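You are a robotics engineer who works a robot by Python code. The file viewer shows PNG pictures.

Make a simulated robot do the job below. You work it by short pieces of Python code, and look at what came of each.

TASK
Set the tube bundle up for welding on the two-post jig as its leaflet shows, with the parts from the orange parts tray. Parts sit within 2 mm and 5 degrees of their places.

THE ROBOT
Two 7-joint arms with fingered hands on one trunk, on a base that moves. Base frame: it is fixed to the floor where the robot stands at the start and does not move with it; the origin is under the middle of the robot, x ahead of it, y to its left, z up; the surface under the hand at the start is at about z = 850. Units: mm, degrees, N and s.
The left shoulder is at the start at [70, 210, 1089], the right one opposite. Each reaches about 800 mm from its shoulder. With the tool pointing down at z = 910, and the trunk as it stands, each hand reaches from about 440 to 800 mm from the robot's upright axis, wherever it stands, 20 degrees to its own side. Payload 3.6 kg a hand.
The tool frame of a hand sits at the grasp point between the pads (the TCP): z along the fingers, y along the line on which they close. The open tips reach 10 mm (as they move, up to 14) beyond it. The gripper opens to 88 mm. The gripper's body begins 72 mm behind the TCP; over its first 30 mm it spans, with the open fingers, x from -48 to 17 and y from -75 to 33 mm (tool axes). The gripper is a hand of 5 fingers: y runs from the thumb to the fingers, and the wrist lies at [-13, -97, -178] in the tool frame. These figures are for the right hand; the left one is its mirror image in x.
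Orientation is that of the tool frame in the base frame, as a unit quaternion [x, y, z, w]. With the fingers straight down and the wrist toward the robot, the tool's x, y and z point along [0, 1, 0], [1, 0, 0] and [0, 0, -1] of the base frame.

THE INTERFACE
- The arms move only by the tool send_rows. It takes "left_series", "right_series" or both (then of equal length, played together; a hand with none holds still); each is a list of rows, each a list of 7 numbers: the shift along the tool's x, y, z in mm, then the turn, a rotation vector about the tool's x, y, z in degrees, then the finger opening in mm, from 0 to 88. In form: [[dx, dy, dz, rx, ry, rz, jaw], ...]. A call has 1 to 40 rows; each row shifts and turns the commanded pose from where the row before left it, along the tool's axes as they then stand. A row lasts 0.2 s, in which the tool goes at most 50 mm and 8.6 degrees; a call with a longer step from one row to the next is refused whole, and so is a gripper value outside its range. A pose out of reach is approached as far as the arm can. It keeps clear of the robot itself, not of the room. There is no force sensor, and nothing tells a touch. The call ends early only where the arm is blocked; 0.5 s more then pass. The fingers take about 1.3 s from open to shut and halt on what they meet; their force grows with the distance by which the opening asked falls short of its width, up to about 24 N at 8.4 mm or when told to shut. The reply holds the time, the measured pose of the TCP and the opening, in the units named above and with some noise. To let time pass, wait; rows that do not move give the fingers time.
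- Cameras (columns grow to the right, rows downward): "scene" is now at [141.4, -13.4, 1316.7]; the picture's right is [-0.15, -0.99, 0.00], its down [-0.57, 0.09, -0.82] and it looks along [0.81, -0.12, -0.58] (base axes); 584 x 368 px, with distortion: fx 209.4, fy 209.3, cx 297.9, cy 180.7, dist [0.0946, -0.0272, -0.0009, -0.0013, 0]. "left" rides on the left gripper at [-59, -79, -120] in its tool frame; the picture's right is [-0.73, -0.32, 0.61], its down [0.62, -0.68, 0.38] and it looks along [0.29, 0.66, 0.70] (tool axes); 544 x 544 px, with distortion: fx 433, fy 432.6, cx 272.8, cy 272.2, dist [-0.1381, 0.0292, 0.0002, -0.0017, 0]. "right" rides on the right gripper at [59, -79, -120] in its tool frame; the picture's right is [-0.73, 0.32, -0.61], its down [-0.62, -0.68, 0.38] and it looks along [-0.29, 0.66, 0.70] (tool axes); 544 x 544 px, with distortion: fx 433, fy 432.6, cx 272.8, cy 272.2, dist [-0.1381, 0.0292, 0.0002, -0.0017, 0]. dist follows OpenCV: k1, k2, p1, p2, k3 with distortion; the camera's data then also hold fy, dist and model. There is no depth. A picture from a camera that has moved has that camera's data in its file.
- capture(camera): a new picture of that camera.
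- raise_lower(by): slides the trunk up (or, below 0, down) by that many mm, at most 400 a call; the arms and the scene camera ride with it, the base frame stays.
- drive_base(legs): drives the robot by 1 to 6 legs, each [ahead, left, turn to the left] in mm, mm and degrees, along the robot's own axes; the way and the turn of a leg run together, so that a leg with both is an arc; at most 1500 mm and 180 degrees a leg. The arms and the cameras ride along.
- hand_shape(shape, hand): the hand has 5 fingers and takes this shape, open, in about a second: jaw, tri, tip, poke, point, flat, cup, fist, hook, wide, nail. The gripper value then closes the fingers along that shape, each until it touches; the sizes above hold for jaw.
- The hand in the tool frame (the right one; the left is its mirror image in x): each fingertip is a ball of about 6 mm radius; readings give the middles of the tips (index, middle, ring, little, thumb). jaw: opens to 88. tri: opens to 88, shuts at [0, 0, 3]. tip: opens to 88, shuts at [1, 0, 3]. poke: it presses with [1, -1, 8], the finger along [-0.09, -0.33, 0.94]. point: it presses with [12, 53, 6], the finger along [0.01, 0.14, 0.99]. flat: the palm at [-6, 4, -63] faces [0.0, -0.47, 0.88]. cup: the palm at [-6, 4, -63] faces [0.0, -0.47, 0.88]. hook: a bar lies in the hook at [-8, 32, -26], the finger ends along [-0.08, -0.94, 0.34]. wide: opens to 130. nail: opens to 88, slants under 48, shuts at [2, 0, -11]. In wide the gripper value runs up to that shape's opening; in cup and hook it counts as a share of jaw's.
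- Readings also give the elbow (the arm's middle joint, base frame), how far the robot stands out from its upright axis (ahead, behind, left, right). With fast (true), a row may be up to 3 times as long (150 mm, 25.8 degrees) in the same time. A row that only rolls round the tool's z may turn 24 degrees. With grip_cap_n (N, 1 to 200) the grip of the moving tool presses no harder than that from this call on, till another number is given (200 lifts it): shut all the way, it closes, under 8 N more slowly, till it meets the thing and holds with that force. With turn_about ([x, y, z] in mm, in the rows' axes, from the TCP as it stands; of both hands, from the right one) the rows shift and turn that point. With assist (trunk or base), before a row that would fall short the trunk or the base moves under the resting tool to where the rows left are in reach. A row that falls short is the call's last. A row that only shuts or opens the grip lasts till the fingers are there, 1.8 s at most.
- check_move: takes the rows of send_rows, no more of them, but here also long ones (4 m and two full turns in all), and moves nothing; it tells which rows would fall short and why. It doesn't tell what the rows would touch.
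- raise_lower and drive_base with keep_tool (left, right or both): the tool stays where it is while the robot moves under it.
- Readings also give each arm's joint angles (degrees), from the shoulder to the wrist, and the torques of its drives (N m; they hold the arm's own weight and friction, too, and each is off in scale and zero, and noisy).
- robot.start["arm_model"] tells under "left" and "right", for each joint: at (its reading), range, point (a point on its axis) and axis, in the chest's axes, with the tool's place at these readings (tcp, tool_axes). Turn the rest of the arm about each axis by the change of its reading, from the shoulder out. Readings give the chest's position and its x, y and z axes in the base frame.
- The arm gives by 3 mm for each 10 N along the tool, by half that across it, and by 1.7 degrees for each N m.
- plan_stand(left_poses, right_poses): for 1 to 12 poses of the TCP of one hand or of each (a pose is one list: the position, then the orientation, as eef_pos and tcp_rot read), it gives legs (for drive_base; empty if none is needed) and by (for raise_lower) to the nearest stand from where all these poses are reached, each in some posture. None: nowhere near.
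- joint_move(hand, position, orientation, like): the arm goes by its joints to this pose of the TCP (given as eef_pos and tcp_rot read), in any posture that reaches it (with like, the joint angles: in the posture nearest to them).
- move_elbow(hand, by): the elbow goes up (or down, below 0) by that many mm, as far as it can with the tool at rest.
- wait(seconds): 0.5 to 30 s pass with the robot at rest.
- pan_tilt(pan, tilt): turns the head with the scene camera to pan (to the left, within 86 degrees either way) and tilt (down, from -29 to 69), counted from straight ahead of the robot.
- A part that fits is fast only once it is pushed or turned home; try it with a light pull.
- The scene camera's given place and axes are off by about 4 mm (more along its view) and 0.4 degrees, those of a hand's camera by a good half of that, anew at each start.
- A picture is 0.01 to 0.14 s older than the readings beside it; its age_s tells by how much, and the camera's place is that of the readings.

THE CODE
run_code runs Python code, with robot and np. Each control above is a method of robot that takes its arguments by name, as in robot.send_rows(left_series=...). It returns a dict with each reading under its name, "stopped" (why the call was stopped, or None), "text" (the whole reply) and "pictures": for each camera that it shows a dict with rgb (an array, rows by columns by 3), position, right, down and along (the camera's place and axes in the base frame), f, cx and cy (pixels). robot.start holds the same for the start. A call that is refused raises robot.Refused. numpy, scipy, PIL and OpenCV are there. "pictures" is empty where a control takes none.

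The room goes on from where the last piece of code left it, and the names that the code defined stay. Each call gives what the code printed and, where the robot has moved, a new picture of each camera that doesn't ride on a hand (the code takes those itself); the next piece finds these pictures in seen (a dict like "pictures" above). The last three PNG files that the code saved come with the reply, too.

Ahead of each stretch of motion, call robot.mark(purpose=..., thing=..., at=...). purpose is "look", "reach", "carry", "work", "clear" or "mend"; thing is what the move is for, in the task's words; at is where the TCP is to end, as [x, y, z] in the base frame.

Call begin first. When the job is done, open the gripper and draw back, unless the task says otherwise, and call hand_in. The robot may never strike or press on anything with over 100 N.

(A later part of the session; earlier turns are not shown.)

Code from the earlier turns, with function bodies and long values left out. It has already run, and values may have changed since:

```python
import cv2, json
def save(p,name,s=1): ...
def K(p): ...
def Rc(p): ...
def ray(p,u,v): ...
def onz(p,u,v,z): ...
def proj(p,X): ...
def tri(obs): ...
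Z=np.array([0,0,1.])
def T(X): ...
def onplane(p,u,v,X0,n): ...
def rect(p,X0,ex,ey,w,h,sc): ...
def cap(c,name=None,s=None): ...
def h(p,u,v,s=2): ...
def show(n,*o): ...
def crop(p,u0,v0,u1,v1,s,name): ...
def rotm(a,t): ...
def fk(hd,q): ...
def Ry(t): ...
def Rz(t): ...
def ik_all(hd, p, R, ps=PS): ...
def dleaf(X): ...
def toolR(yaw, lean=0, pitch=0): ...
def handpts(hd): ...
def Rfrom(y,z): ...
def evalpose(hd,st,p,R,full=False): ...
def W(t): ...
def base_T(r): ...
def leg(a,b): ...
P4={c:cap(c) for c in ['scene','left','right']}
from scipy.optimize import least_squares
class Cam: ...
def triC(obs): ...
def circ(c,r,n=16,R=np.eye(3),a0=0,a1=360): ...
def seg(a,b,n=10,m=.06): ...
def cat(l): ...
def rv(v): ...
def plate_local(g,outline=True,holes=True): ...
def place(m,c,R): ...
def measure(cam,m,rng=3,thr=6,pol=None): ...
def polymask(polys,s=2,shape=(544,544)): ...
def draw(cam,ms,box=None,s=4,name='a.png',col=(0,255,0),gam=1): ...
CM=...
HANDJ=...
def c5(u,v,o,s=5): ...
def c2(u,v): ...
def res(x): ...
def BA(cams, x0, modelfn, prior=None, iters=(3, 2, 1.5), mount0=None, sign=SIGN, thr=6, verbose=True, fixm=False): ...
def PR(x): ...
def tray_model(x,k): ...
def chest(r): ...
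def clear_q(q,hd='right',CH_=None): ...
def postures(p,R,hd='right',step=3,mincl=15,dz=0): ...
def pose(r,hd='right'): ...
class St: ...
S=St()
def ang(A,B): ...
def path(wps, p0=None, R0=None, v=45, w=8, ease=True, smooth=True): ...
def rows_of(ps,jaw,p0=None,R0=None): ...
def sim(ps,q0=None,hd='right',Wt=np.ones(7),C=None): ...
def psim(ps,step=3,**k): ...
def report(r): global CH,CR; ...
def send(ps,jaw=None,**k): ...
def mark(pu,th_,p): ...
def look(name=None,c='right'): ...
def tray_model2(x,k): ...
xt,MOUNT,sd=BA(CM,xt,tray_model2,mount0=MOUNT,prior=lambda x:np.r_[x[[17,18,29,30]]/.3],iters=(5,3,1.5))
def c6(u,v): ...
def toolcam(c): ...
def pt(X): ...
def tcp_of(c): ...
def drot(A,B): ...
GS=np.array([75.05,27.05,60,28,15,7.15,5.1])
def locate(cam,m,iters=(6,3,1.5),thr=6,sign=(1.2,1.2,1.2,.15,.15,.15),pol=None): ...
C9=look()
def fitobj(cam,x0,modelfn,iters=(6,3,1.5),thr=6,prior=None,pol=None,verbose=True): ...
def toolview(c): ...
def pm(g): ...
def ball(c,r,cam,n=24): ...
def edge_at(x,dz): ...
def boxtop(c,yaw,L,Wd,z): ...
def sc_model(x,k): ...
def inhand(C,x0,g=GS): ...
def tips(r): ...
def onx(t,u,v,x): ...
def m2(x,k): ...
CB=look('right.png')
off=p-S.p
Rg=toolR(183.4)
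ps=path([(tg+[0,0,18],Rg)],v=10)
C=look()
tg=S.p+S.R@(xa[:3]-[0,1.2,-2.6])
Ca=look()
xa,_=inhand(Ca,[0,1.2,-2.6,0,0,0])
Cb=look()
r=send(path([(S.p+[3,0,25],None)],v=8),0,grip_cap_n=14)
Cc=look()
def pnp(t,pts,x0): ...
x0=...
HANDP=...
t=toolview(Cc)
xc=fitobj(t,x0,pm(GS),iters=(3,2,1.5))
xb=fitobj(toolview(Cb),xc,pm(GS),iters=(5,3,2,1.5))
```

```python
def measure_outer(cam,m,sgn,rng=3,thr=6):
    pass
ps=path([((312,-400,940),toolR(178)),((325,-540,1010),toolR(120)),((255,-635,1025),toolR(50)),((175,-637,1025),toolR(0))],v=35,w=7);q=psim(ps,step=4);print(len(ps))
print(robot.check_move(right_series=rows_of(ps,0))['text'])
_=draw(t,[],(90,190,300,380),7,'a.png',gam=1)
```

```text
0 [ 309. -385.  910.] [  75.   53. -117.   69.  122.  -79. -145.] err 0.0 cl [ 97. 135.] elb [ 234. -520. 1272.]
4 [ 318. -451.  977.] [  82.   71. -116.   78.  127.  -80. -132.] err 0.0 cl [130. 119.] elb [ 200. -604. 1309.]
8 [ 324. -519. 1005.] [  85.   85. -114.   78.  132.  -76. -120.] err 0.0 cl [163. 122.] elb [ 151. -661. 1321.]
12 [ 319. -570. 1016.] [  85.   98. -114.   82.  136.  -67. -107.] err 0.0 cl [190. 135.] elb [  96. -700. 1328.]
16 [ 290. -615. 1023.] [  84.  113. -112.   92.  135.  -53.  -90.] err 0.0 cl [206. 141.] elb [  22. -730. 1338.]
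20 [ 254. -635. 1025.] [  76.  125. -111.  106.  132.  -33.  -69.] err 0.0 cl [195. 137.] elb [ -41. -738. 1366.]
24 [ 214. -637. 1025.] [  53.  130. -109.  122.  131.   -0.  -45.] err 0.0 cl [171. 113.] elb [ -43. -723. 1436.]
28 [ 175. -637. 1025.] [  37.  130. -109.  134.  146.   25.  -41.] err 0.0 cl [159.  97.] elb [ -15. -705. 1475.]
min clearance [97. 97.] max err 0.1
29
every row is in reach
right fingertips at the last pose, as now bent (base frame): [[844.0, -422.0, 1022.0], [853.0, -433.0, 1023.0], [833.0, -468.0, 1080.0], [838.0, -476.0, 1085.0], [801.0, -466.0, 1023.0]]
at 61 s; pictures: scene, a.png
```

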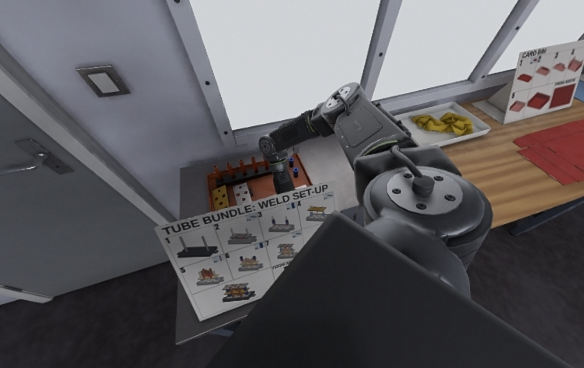

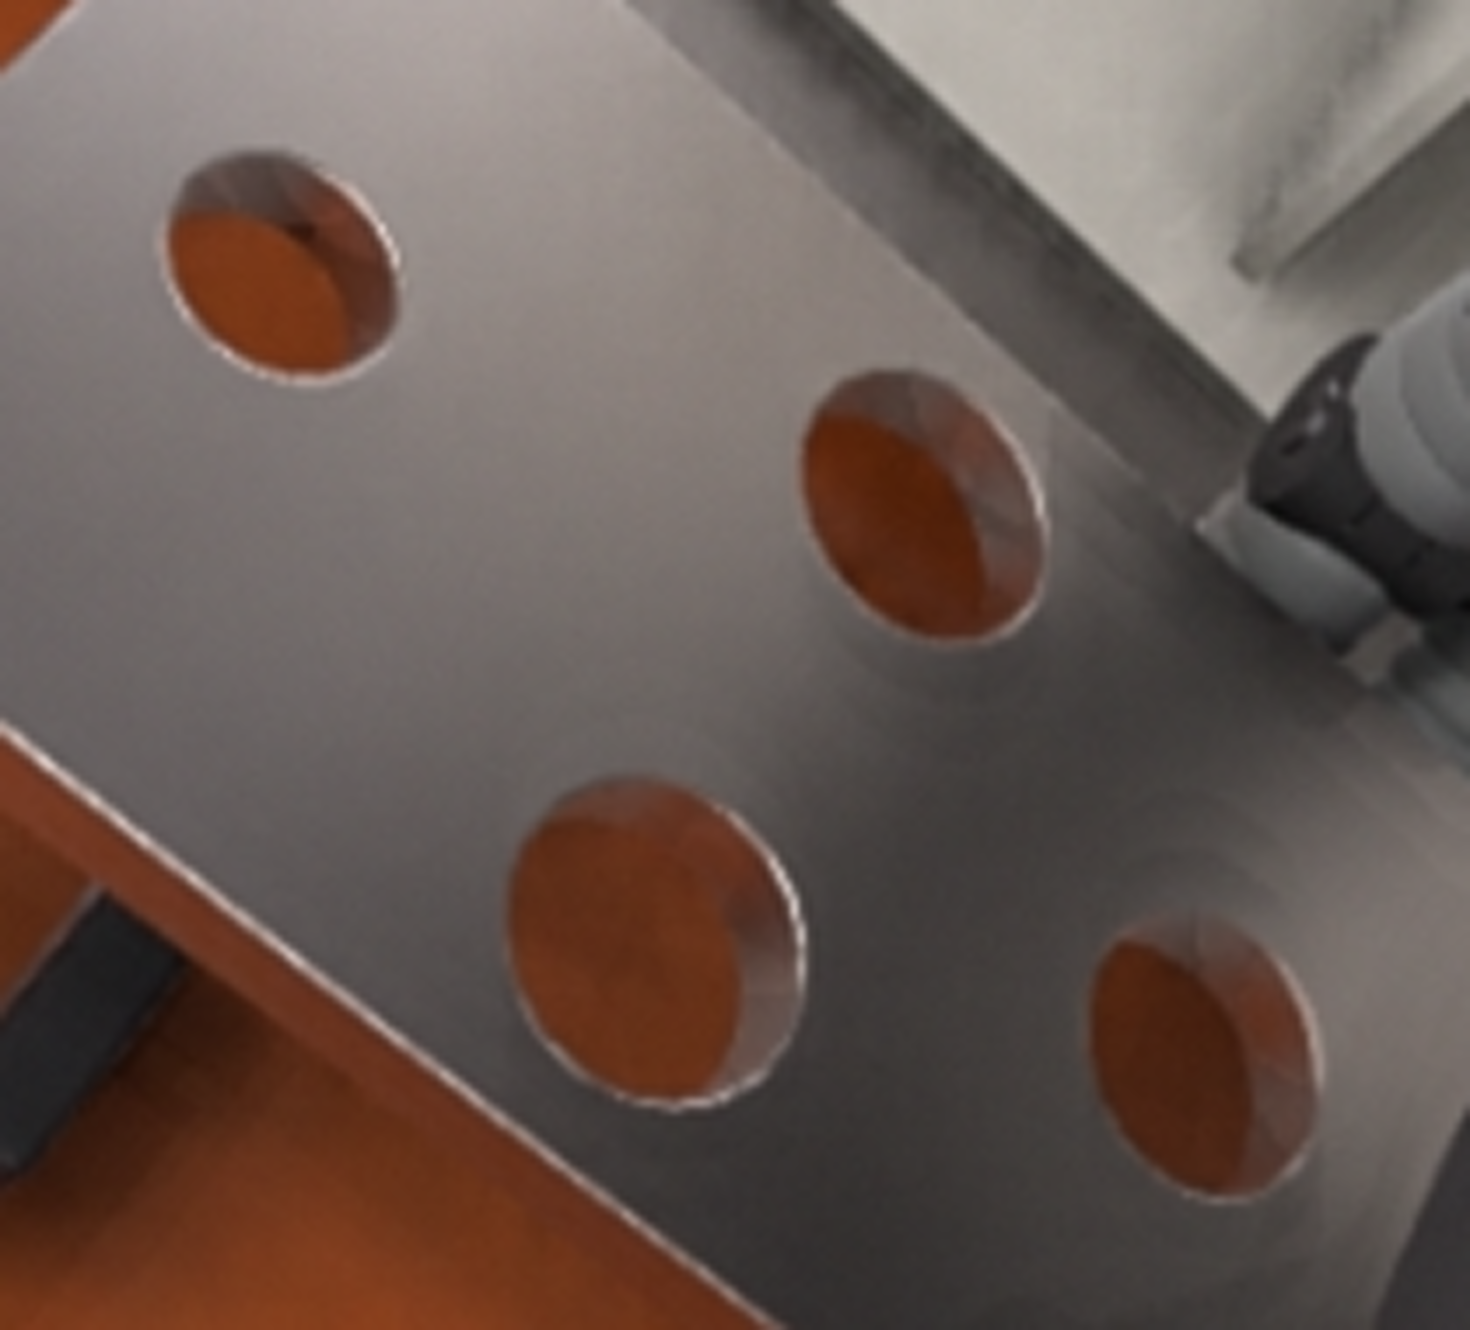

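```python
c=CM['R4'];d=c.ray(*c5(990,424,(250,440),7));s_=((np.array([162.3,-697.6])-c.pos[:2])@d[:2])/(d[:2]@d[:2]);print('post top',c.pos+s_*d)
print('other',c.onz(*c5(628,237,(250,440),7),(c.pos+s_*d)[2]))
assert (c.pos+s_*d)[2]<1005
ps=path([((312,-400,940),toolR(178)),((325,-540,1010),toolR(120)),((270,-630,1025),toolR(60))],v=35,w=7)
r=send(ps,0,grip_cap_n=14);print(tips(r))
CJ1=look('right.png');CJ1.mask=Cc.mask;xc=fitobj(toolview(CJ1),xc,pm(GS),iters=(5,3,2,1.5))
```

```text
post top [ 162.46 -697.55  980.11]
other [ 162.69 -579.1   980.11]
t 66.2 stop None tcp [ 268.19 -631.68 1025.6 ] d [-1.81 -1.68  0.6 ] dR [-0.3  0.   0. ] open 49.5
 q [80.3, 121.6, -111.2, 100.5, 132.2, -42.8, -77.7] elb [ -23.97 -737.93 1348.2 ] cl [204. 140.] chest [-224.85 -288.94 1338.  ] tq [-2.02, 1.89, 4.28, 0.78, 0.54, 0.19, 0.04]
["right joints allow a turn about the tool's z of: [80.0, -60.0]"]
[[7.1, 33.0, 4.1], [-7.2, 33.4, 2.7], [1.8, -28.0, 3.2]]
fit n 76 / 168 med 0.36 x [ 1.32  3.68 -1.56  0.24  2.74  1.95] sd [0.05 0.1  0.12 0.16 0.1  0.07]
at 66 s; pictures: scene, right.png
```

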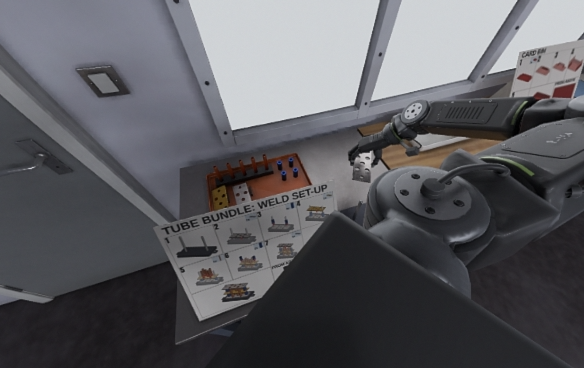

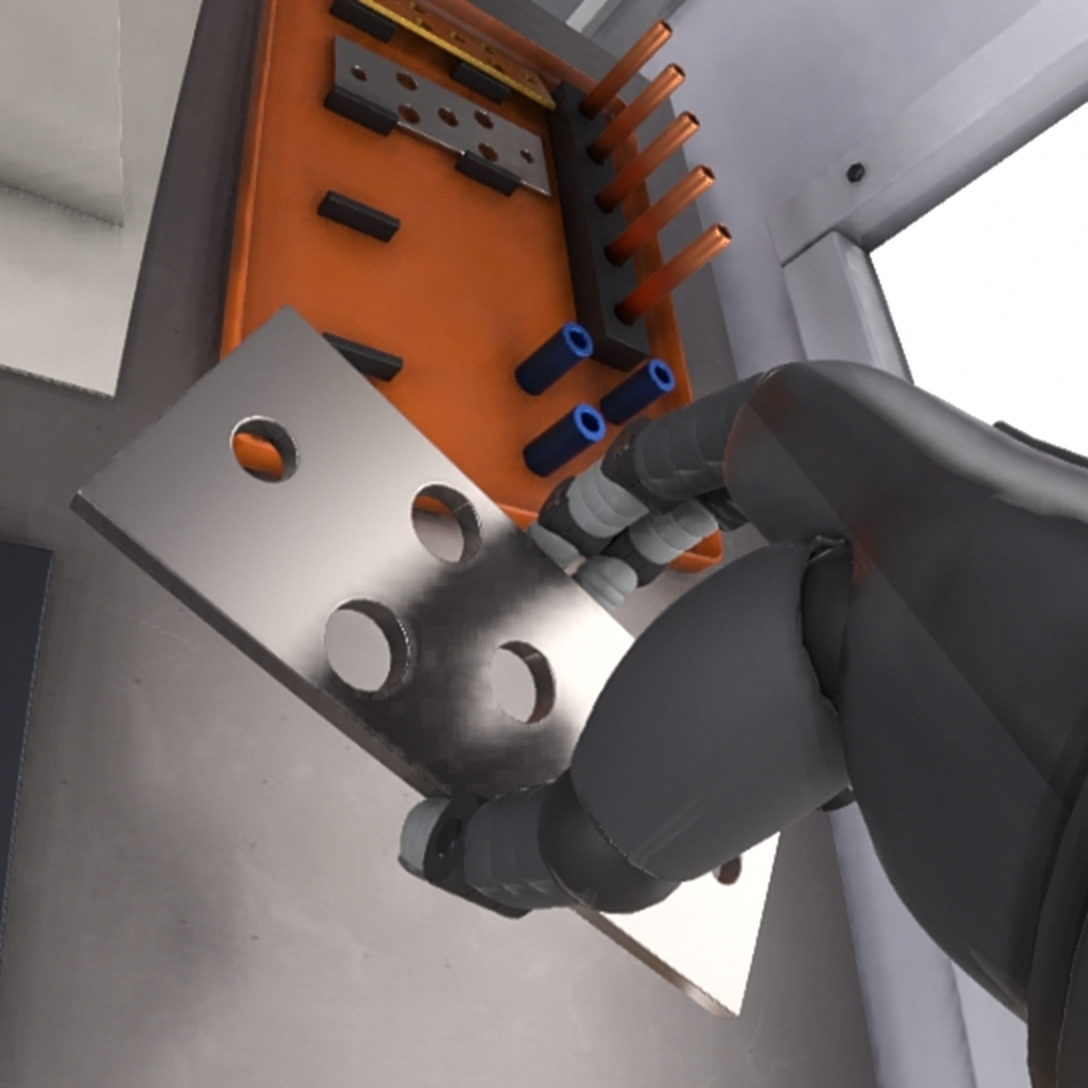

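```python
ps=path([((194,-636,1018),toolR(0))],v=35,w=7);psim(ps)
r=send(ps,0,grip_cap_n=14);print(tips(r))
CJ2=look('right.png');CJ2.mask=Cc.mask;xc=fitobj(toolview(CJ2),xc,pm(GS),iters=(5,3,2,1.5))
```

```text
0 [ 266. -630. 1025.] [  79.  122. -111.  102.  132.  -39.  -74.] err 0.0 cl [199. 138.] elb [ -28. -738. 1353.]
3 [ 240. -632. 1022.] [  68.  127. -111.  114.  128.  -18.  -55.] err 0.0 cl [177. 122.] elb [ -50. -735. 1391.]
6 [ 214. -634. 1020.] [  43.  127. -105.  124.  134.   10.  -39.] err 0.1 cl [159.  99.] elb [ -15. -715. 1452.]
9 [ 194. -636. 1018.] [  32.  126. -103.  131.  148.   26.  -38.] err 0.0 cl [147.  83.] elb [   8. -703. 1469.]
min clearance [147.  83.] max err 0.1
t 68.8 stop None tcp [ 191.41 -637.63 1019.9 ] d [-2.59 -1.63  1.9 ] dR [0.2 0.2 0. ] open 49.5
 q [33.6, 127.0, -105.6, 131.0, 146.7, 25.8, -38.0] elb [   1.53 -704.61 1471.8 ] cl [153.  89.] chest [-224.31 -289.54 1340.5 ] tq [-3.08, 6.87, 1.97, 0.99, -0.11, 0.53, 0.06]
["right joints allow a turn about the tool's z of: [20.0, -210.0]"]
[[7.1, 33.0, 4.1], [-7.2, 33.4, 2.7], [1.8, -28.0, 3.2]]
fit n 79 / 168 med 0.34 x [ 0.31  3.66 -1.23 -0.48  3.98  0.71] sd [0.03 0.08 0.1  0.16 0.09 0.07]
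at 69 s; pictures: scene, right.png
```

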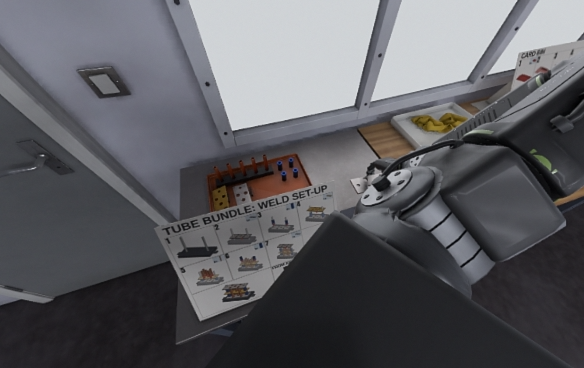

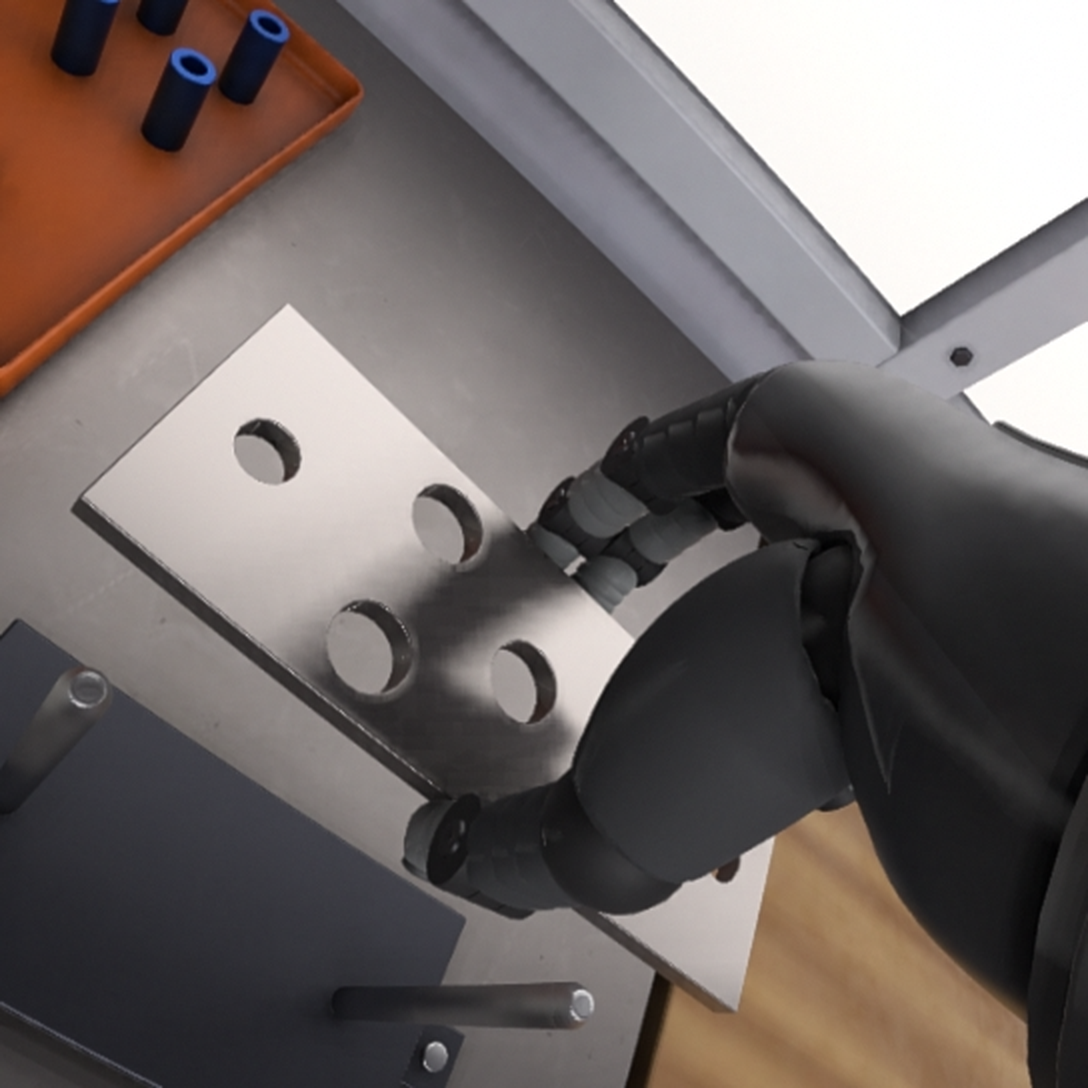

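```python
def cyl(a,b,r,cam,n=10,m=.05):
    a=np.array(a,float);b=np.array(b,float);ax=(b-a)/np.linalg.norm(b-a);d=cam.pos-a;d=d-ax*(d@ax);D=np.linalg.norm(d);d/=D;e=np.cross(ax,d)
    c_=r/D;s_=np.sqrt(1-c_*c_);return cat([seg(a+r*(c_*d+k*s_*e),b+r*(c_*d+k*s_*e),n,m) for k in(1,-1)])
def arc_front(c,ax,r,cam,n=8,span=70,back=False):
    ax=np.array(ax,float);ax/=np.linalg.norm(ax);d=cam.pos-np.array(c);d=d-ax*(d@ax);d/=np.linalg.norm(d)
    if back:d=-d
    return circ(c,r,n,np.array([d,np.cross(ax,d),ax]).T,-span,span)
def jig_model(j,cam,base=True,zlo=None):
    u,v,yaw,zb,L,Wd,rp,zt,rt=j[:9];Rj=Rz(np.radians(yaw));l=[]
    for s_ in(60,-60):
        c=np.array([u,v,0])+Rj@[0,s_,0]
        l+=[cyl(c+[0,0,zb+3 if zlo is None else zlo],c+[0,0,zt-7],rp,cam,14),circ(c+[0,0,zt],rt,12)]
        if zlo is None:l.append(arc_front(c+[0,0,zb],Z,rp,cam,6))
    if base:
        C=[(Wd,L,0),(Wd,-L,0),(-Wd,-L,0),(-Wd,L,0)];l.append(place(cat([seg(C[i],C[(i+1)%4],24 if i%2==0 else 12) for i in range(4)]),np.array([u,v,zb]),Rj))
    return cat(l)
PLM=[(65,505),(288,295),(530,520),(780,840),(740,1022),(570,915),(430,810)]
CJ2.mask=polymask([HANDP,PLM]);CJ1.mask=polymask([HANDP,PLM])
print(CJ2.onz(*c2(87,688),980),CJ2.onz(*c2(582,1004),980),CJ2.onz(*c2(350,1003),866),CJ2.onz(*c2(19,619),866),CJ2.onz(*c2(467,921),866))
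c4=Cam(P4['right']);c4.d=CM['R4'].d.copy();c4.mask=polymask([HANDJ,[(0,365),(560,720),(700,880),(520,1010),(400,1088),(0,1088)]])
CB2=Cam(CB.p);CB2.d=CB.d.copy();CB2.mask=polymask([[(0,130),(1088,130),(1088,1088),(0,1088)]])
cj=dict(J2=CJ2,J1=CJ1,R4=c4,B=CB2)
spm=lambda ii:cat([circ((xt[35+2*i],xt[36+2*i],xt[34]),rr,14) for i in ii for rr in(xt[32],xt[33])])
def jm(x,k):
    l=[jig_model(x,cj[k])]
    if k=='J2':l.append(spm((1,3)))
    if k=='J1':l.append(spm((0,2,3)))
    if k=='R4':l.append(spm((0,1,2,3)))
    return cat(l)
j0=[162,-637.5,0,866,90,45,4.6,980,2.8]
JG,_,sd=BA(cj,j0,jm,mount0=MOUNT,fixm=True,iters=(8,5,3,2,1.5),thr=4);print(JG,sd)
_=draw(CJ2,[jm(JG,'J2')],(0,290,330,544),4,'a.png',gam=.6);_=draw(c4,[jm(JG,'R4')],(250,440,420,544),7,'b.png',gam=.6)
```

```text
[ 162.73 -578.4   980.  ] [ 163.6  -700.88  980.  ] [ 162.84 -700.15  866.  ] [ 205.43 -549.48  866.  ] [ 205.87 -727.88  866.  ]
J2 157 med 0.14 [-1.54 -0.01 -0.65  0.08 -0.02 -0.08]
J1 95 med 0.22 [ 0.09  0.09  2.16  0.01 -0.05 -0.08]
R4 199 med 0.15 [-0.42  0.97 -0.75  0.04  0.05  0.08]
B 12 med 0.19 [ 0.66  0.03  0.4  -0.13  0.05  0.08]
mount [ 0.57  0.84  1.81 -0.06  0.22  0.15  1.29  0.62 -2.33  0.14  0.05 -0.02]
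[ 161.13 -637.13    0.51  865.     89.46   44.69    4.93  982.7     3.32] [0.32 0.32 0.07 0.35 0.2  0.06 0.03 0.31 0.04]
at 69 s; pictures: a.png, b.png
```

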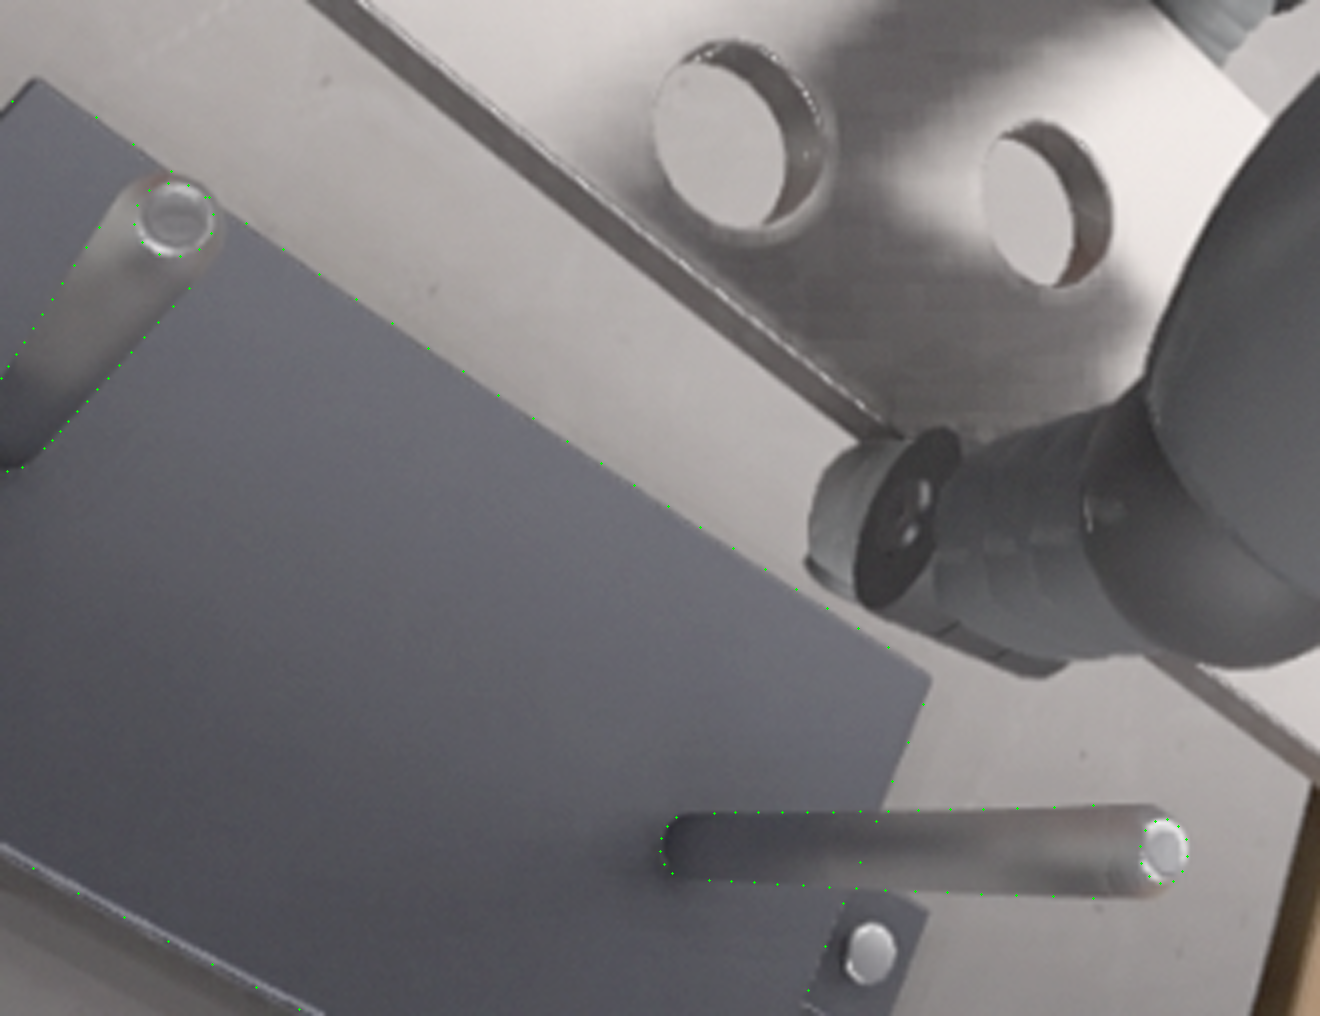

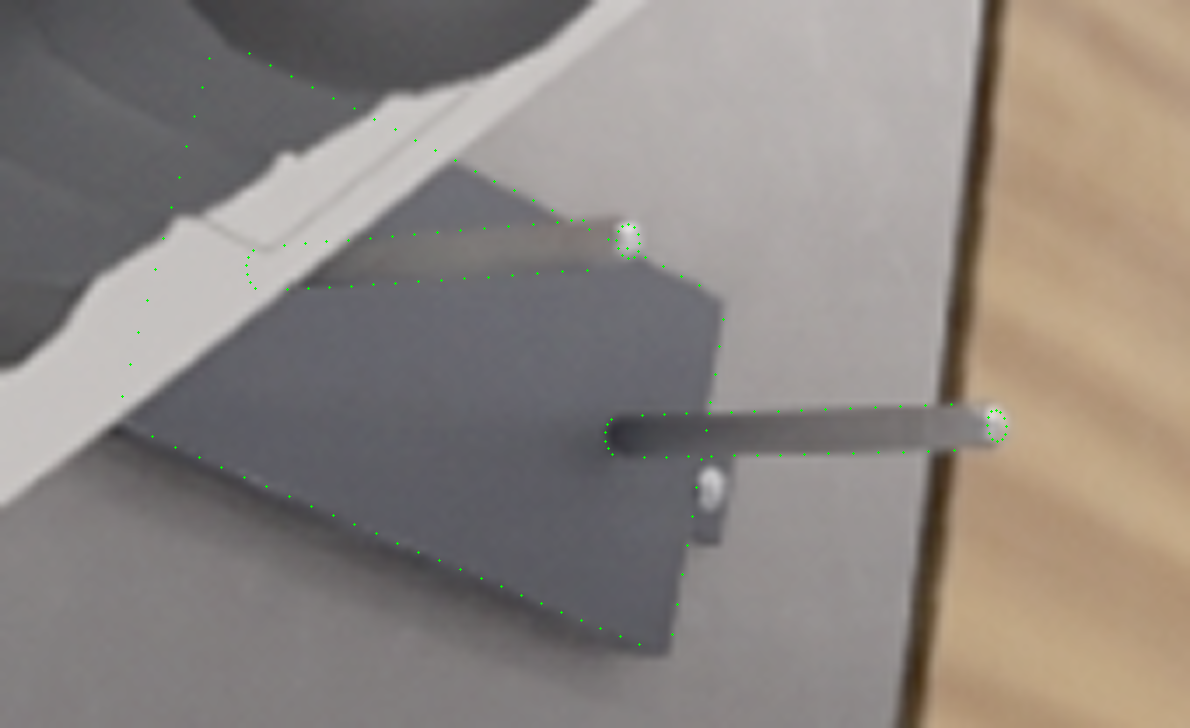

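```python
HOLES=[(0,0),(28,15),(28,-15),(-28,15),(-28,-15)]
def plate_full(x,cam,g,sz=1):
    # g: rim r tube, rim r post, bore tube, bore post, thickness, L, W ; local z down if sz=1 (z up if -1)
    R=PR(x);c=x[:3];cl=(cam.pos-c)@R;l=[];rt,rp,bt,bp,tk,L,Wd=g
    for (a,b),r1,r2 in [(h_,rt,bt) for h_ in HOLES]+[((60,0),rp,bp),((-60,0),rp,bp)]:
        l.append(circ((a,b,0),r1,20));d=np.degrees(np.arctan2(b-cl[1],a-cl[0]))
        l.append(circ((a,b,sz*tk),r2,6,a0=d-45,a1=d+45))
    C=[(L,Wd),(L,-Wd),(-L,-Wd),(-L,Wd)];N=[(1,0),(0,-1),(-1,0),(0,1)]
    for i in range(4):
        a,b=C[i],C[(i+1)%4];n=10 if i%2==0 else 28
        l.append(seg((*a,0),(*b,0),n))
        vis=(cl[:2]-np.array(a))@N[i]>12 if not hasattr(cam,'vis') else cam.vis[i]
        l.append(seg((*a,sz*tk if vis else 0),(*b,sz*tk if vis else 0),n))
    return place(cat(l),c,R)
G0=np.array([7.3,5.3,7.2,5.2,5,75,27])
for nm,c,x0 in [('J2',CJ2,xc),('J1',CJ1,[1.3,3.7,-1.5,0,2.7,1.9]),('Cc',Cc,[.8,3.5,-1.9,0,2.3,.4]),('Cb',Cb,xb)]:
    t=toolview(c);t.mask=polymask([HANDP]);t.vis=[0,1,0,0]
    y=fitobj(t,np.r_[x0,G0],lambda y:plate_full(y[:6],t,y[6:]),iters=(2.5,1.5,1.5),prior=lambda y:(y[6:]-G0)/.3,verbose=False);print(nm,y)
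    if nm=='J2':_=draw(t,[plate_full(y[:6],t,y[6:])],(20,140,400,520),4,'a.png');xc=y[:6]
```

```text
J2 [ 0.74  3.48 -1.58 -0.31  3.68  1.03  7.61  5.6   7.38  5.5   5.24 74.63 27.01]
J1 [ 1.05  3.43 -1.64 -0.54  2.95  1.71  7.53  5.51  7.57  5.53  5.55 75.05 26.83]
Cc [ 1.04  3.47 -2.07  0.09  2.1   0.56  7.38  5.46  7.25  5.37  5.18 74.85 27.08]
Cb [ 1.13  3.66 -2.51  0.36 -0.    0.68  7.39  5.45  7.28  5.33  5.27 74.89 27.08]
at 69 s; pictures: a.png
```

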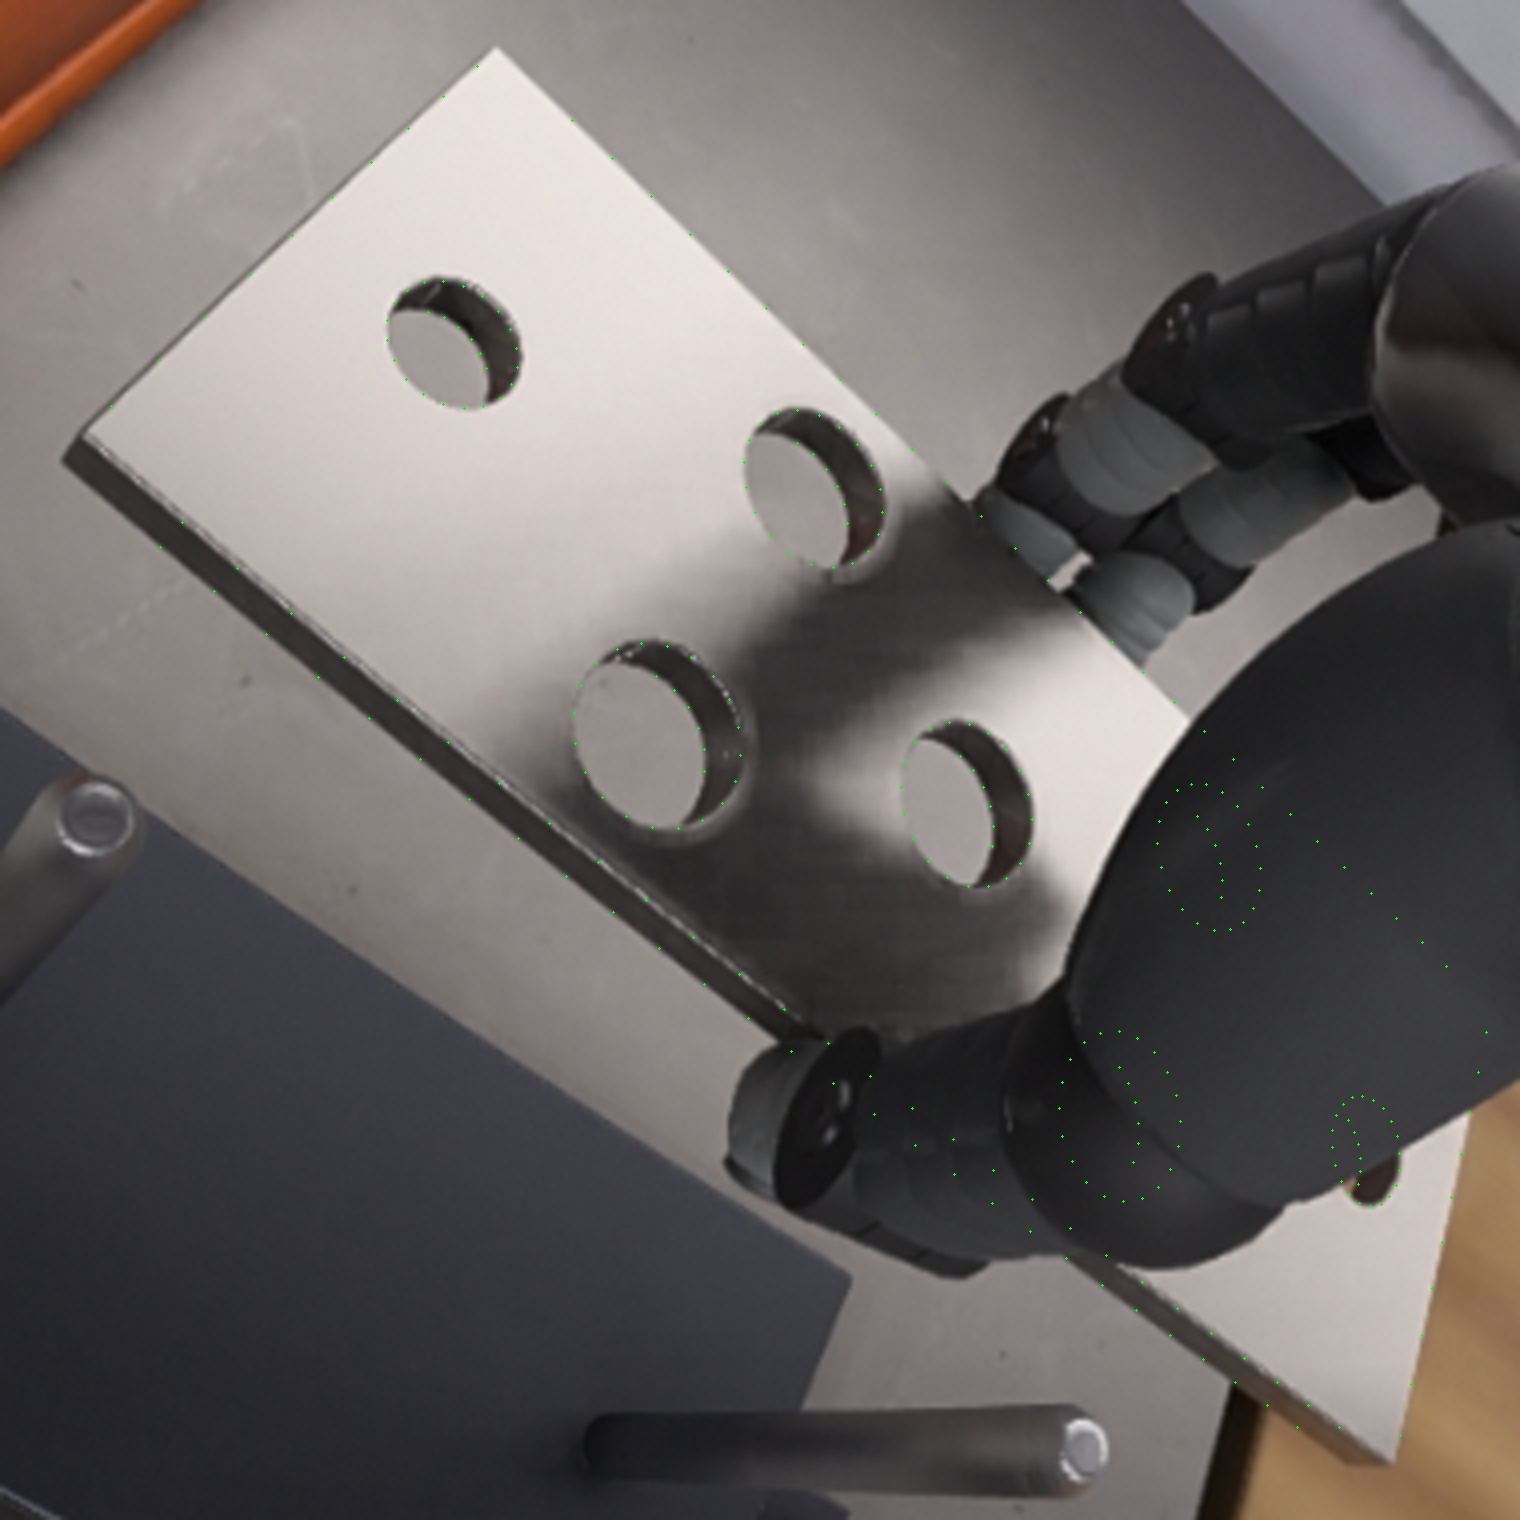

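```python
GP=np.array([7.45,5.5,7.35,5.4,5.2,74.9,27.0])
def held_plate(C,x0,g=GP,iters=(4,2.5,1.5,1.5),mask=None):
    t=toolview(C);t.mask=polymask([HANDP] if mask is None else mask);t.vis=[0,1,0,0]
    return fitobj(t,x0,lambda y:plate_full(y,t,g),iters=iters),t
def cmd_for(C,pd,Rd):
    pv,Rv=tcp_of(C);return C.tp+(pd-pv),Rd@Rv.T@C.tR
def tool_for(x,pw,Rw):
    R=Rw@PR(x).T;return np.array(pw)-R@x[:3],R
def world_of(C,x):
    pv,Rv=tcp_of(C);return pv+Rv@x[:3],Rv@PR(x)
def outline_px(t,x,grow=2):
    P_=np.array([(a*(75+grow),b*(27+grow),z) for a in(1,-1) for b in(1,-1) for z in(-1,6)]+[(a,b*(27+grow),z) for a in(-35,0,35) for b in(1,-1) for z in(-1,6)],float)@PR(x).T+x[:3]
    return (cv2.convexHull((t.proj(P_)*2).astype('f4'))[:,0]).tolist()
xc,t=held_plate(CJ2,xc)
RJ=toolR(JG[2]);JC=np.array([JG[0],JG[1],0])
tp,tR=cmd_for(CJ2,*tool_for(xc,JC+[0,0,991.5],RJ));print(tp,drot(tR,S.R))
r=send(path([(tp+[3,0,8],tR),(tp,tR)],v=14,w=3),0,grip_cap_n=14)
def check_plate(xc,zlo=None,g=GP):
    C=look();xc,t=held_plate(C,xc,g);C.mask=polymask([HANDP,outline_px(t,xc)])
    locate(C,lambda c:cat([jig_model(JG,c,zlo=zlo)]),thr=4,iters=(6,3,2,1.5))
    pw,Rw=world_of(C,xc);print('plate',pw-JC,'rot',drot(Rw,RJ))
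    for s_ in(60,-60):print('  hole-post',(pw+Rw@[s_,0,2.5])-(JC+RJ@[s_,0,0]))
    m=plate_full(xc,t,g);pv,Rv=tcp_of(C)
    _=draw(C,[jig_model(JG,C,zlo=zlo),m[0]@Rv.T+pv],(0,120,424,544),3,'a.png',gam=.7);return C,xc
C,xc=check_plate(xc)
```

```text
fit n 192 / 334 med 0.22 x [ 0.58  3.66 -1.2  -0.65  3.6   1.12] sd [0.02 0.05 0.06 0.09 0.06 0.05]
[ 161.9  -638.    989.29] [-3.72  0.67  1.57]
t 70.1 stop None tcp [ 158.87 -639.67  990.  ] d [-3.03 -1.67  0.71] dR [ 0.3  0.3 -0.1] open 49.5
 q [32.9, 122.2, -112.8, 131.8, 142.3, 34.9, -39.5] elb [  17.24 -710.2  1450.6 ] cl [153.  94.] chest [-224.36 -289.76 1340.5 ] tq [-2.74, 7.0, 1.09, 1.22, -0.09, 0.61, 0.01]
["right joints allow a turn about the tool's z of: [20.0, -230.0]"]
fit n 194 / 334 med 0.22 x [ 0.61  3.65 -1.15 -0.65  3.64  1.19] sd [0.02 0.05 0.06 0.09 0.06 0.04]
locate n 54 med 0.09 d [-1.06 -0.78 -0.11 -0.08  0.03 -0.15] | tcp [ 158.12 -638.47  989.92] off [-3.78 -0.47  0.64] [ 0.15  0.17 -0.02]
plate [  0.64  -0.55 990.97] rot [ 0.07  0.16 -0.16]
  hole-post [  0.8   -0.55 988.55]
  hole-post [  0.47  -0.55 988.4 ]
at 70 s; pictures: scene, a.png
```

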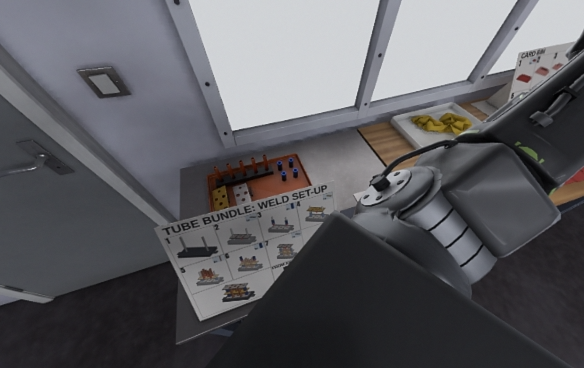

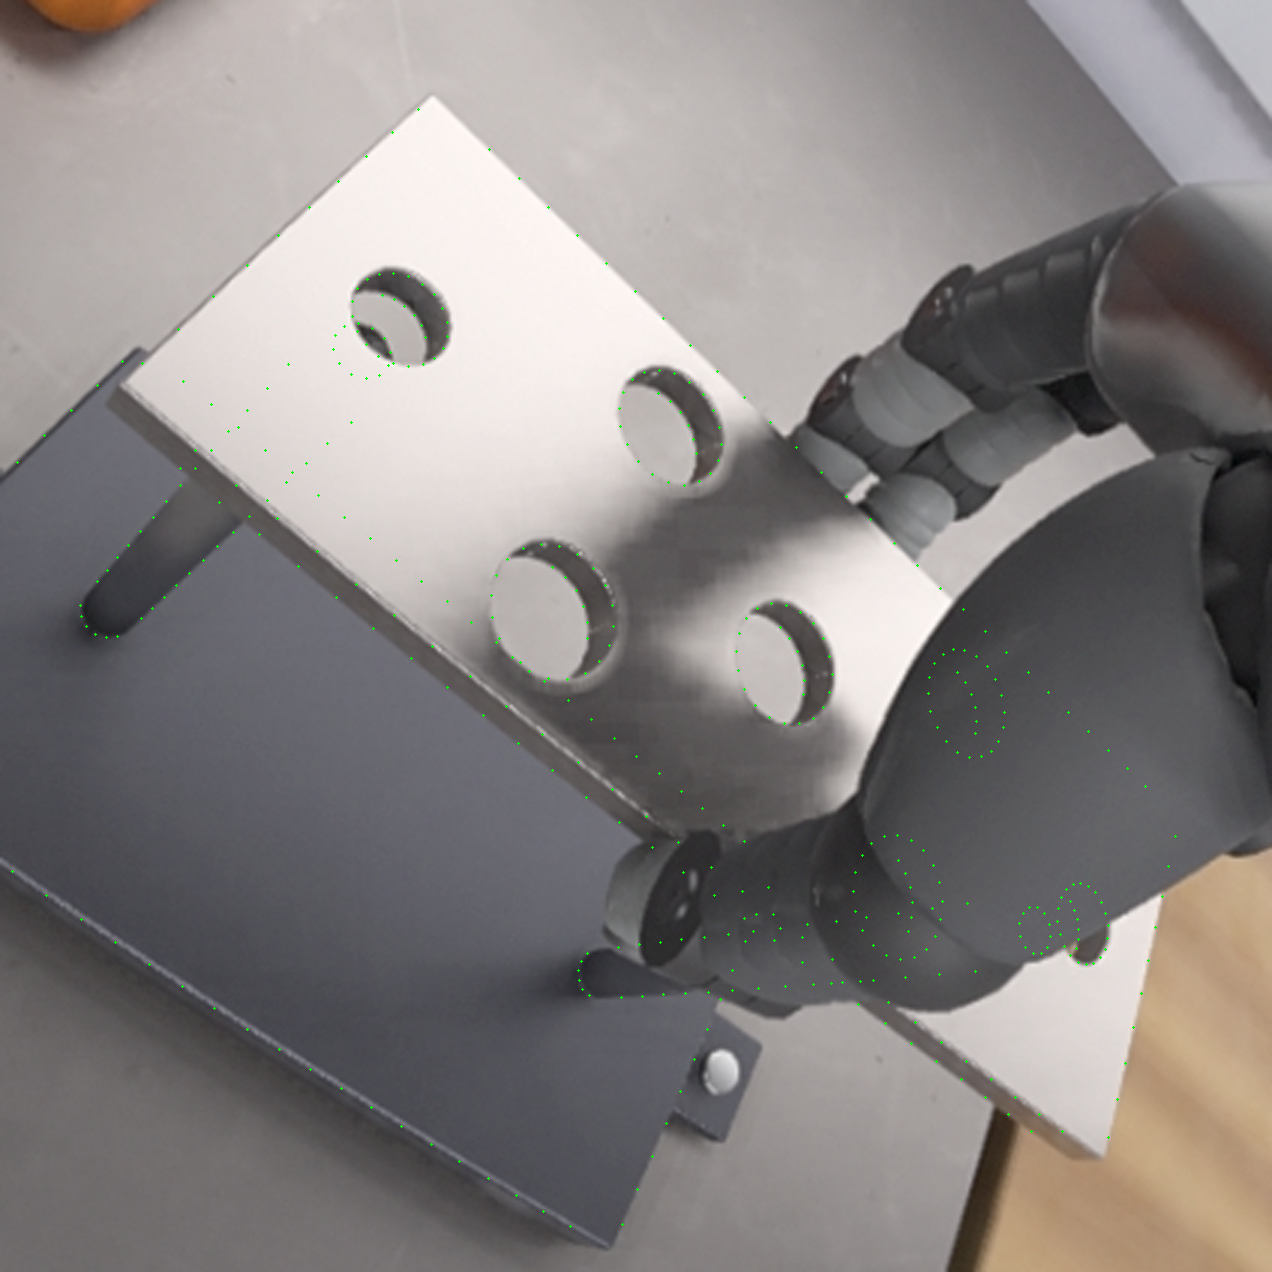

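```python
tp,tR=cmd_for(C,*tool_for(xc,JC+[0,0,989],RJ))
r=send(path([(tp,tR),(tp+[0,0,-15],tR)],v=4,w=3),0,grip_cap_n=14)
C,xc=check_plate(xc)
```

```text
t 71.7 stop None tcp [ 157.53 -638.93  972.6 ] d [-3.73 -1.47  0.29] dR [ 0.   0.  -0.3] open 49.5
 q [34.3, 119.0, -115.3, 130.2, 141.5, 37.3, -39.2] elb [  23.76 -711.02 1435.9 ] cl [147.  88.] chest [-223.94 -290.5  1338.  ] tq [-3.4, 6.79, 0.78, 1.6, -0.18, 0.4, 0.08]
["right joints allow a turn about the tool's z of: [20.0, -20.0]"]
fit n 184 / 334 med 0.2 x [ 0.48  3.78 -1.07 -0.74  3.5   1.15] sd [0.02 0.05 0.06 0.09 0.06 0.05]
locate n 48 med 0.14 d [-1.69 -1.49 -0.26 -0.14  0.08 -0.16] | tcp [ 157.43 -637.47  973.18] off [-3.83 -0.02  0.87] [ 0.03  0.03 -0.23]
plate [  0.08   0.31 974.18] rot [-0.26 -0.22 -0.17]
  hole-post [  0.27   0.3  971.4 ]
  hole-post [ -0.09   0.3  971.96]
at 72 s; pictures: scene, a.png
```

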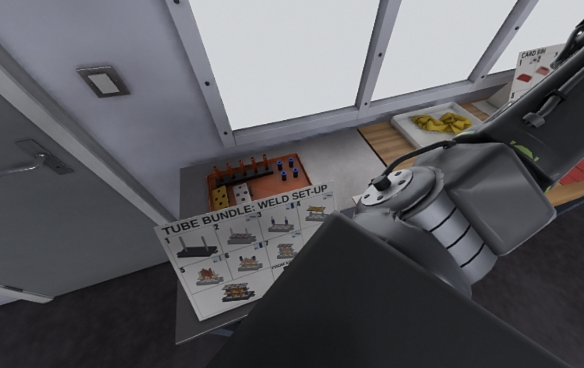

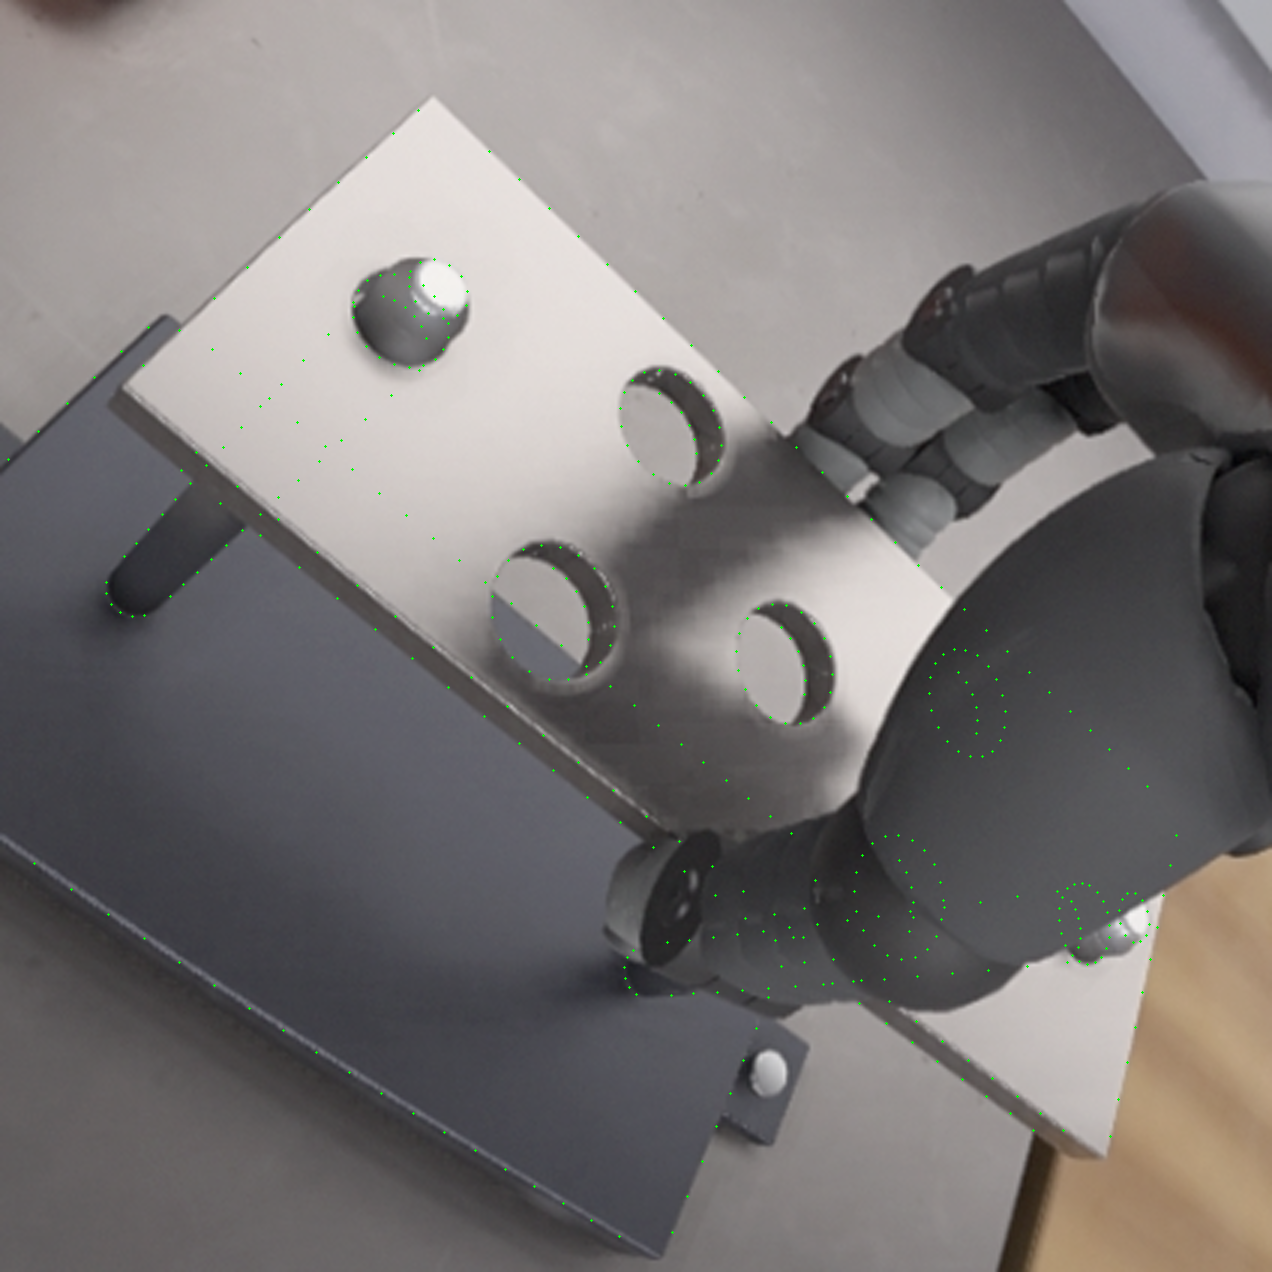

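```python
pv,Rv=tcp_of(C)
ps=path([(S.p+[0,0,876.5-pv[2]],None)],v=16);psim(ps)
r=send(ps,0,grip_cap_n=14)
C,xc=check_plate(xc,zlo=900)
```

```text
0 [ 161. -637.  965.] [  34.  117. -115.  129.  143.   38.  -40.] err 0.0 cl [140.  81.] elb [  33. -715. 1426.]
3 [ 161. -637.  923.] [  36.  108. -120.  123.  141.   43.  -36.] err 0.0 cl [128.  68.] elb [  59. -715. 1385.]
6 [ 161. -637.  880.] [  37.   98. -125.  116.  139.   47.  -31.] err 0.0 cl [118.  60.] elb [  86. -707. 1344.]
7 [ 161. -637.  876.] [  37.   97. -125.  115.  139.   48.  -30.] err 0.1 cl [117.  59.] elb [  89. -705. 1339.]
min clearance [117.  59.] max err 0.1
t 73.8 stop None tcp [ 157.79 -640.33  877.8 ] d [-3.47 -2.87  2.17] dR [ 0.2 -0.  -0.2] open 49.4
 q [36.6, 98.1, -125.6, 115.1, 137.8, 47.8, -28.7] elb [  86.34 -704.95 1343.  ] cl [121.  63.] chest [-224.54 -288.42 1335.6 ] tq [-2.2, 6.9, -0.33, 1.99, -0.03, 0.31, -0.03]
["right joints allow a turn about the tool's z of: [20.0, -290.0]"]
fit n 180 / 334 med 0.22 x [ 0.61  3.7  -0.98 -0.86  3.91  1.1 ] sd [0.02 0.05 0.06 0.09 0.06 0.04]
locate n 47 med 0.15 d [ 1.39 -0.42 -0.95  0.29 -0.63  0.23] | tcp [ 156.97 -638.45  877.49] off [-4.29 -0.99  1.86] [ 0.85  0.03 -0.07]
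plate [ -0.47  -0.56 878.4 ] rot [ 0.97 -0.34  0.05]
  hole-post [ -0.5   -0.52 876.91]
  hole-post [ -0.4   -0.51 874.89]
at 74 s; pictures: scene, a.png
```

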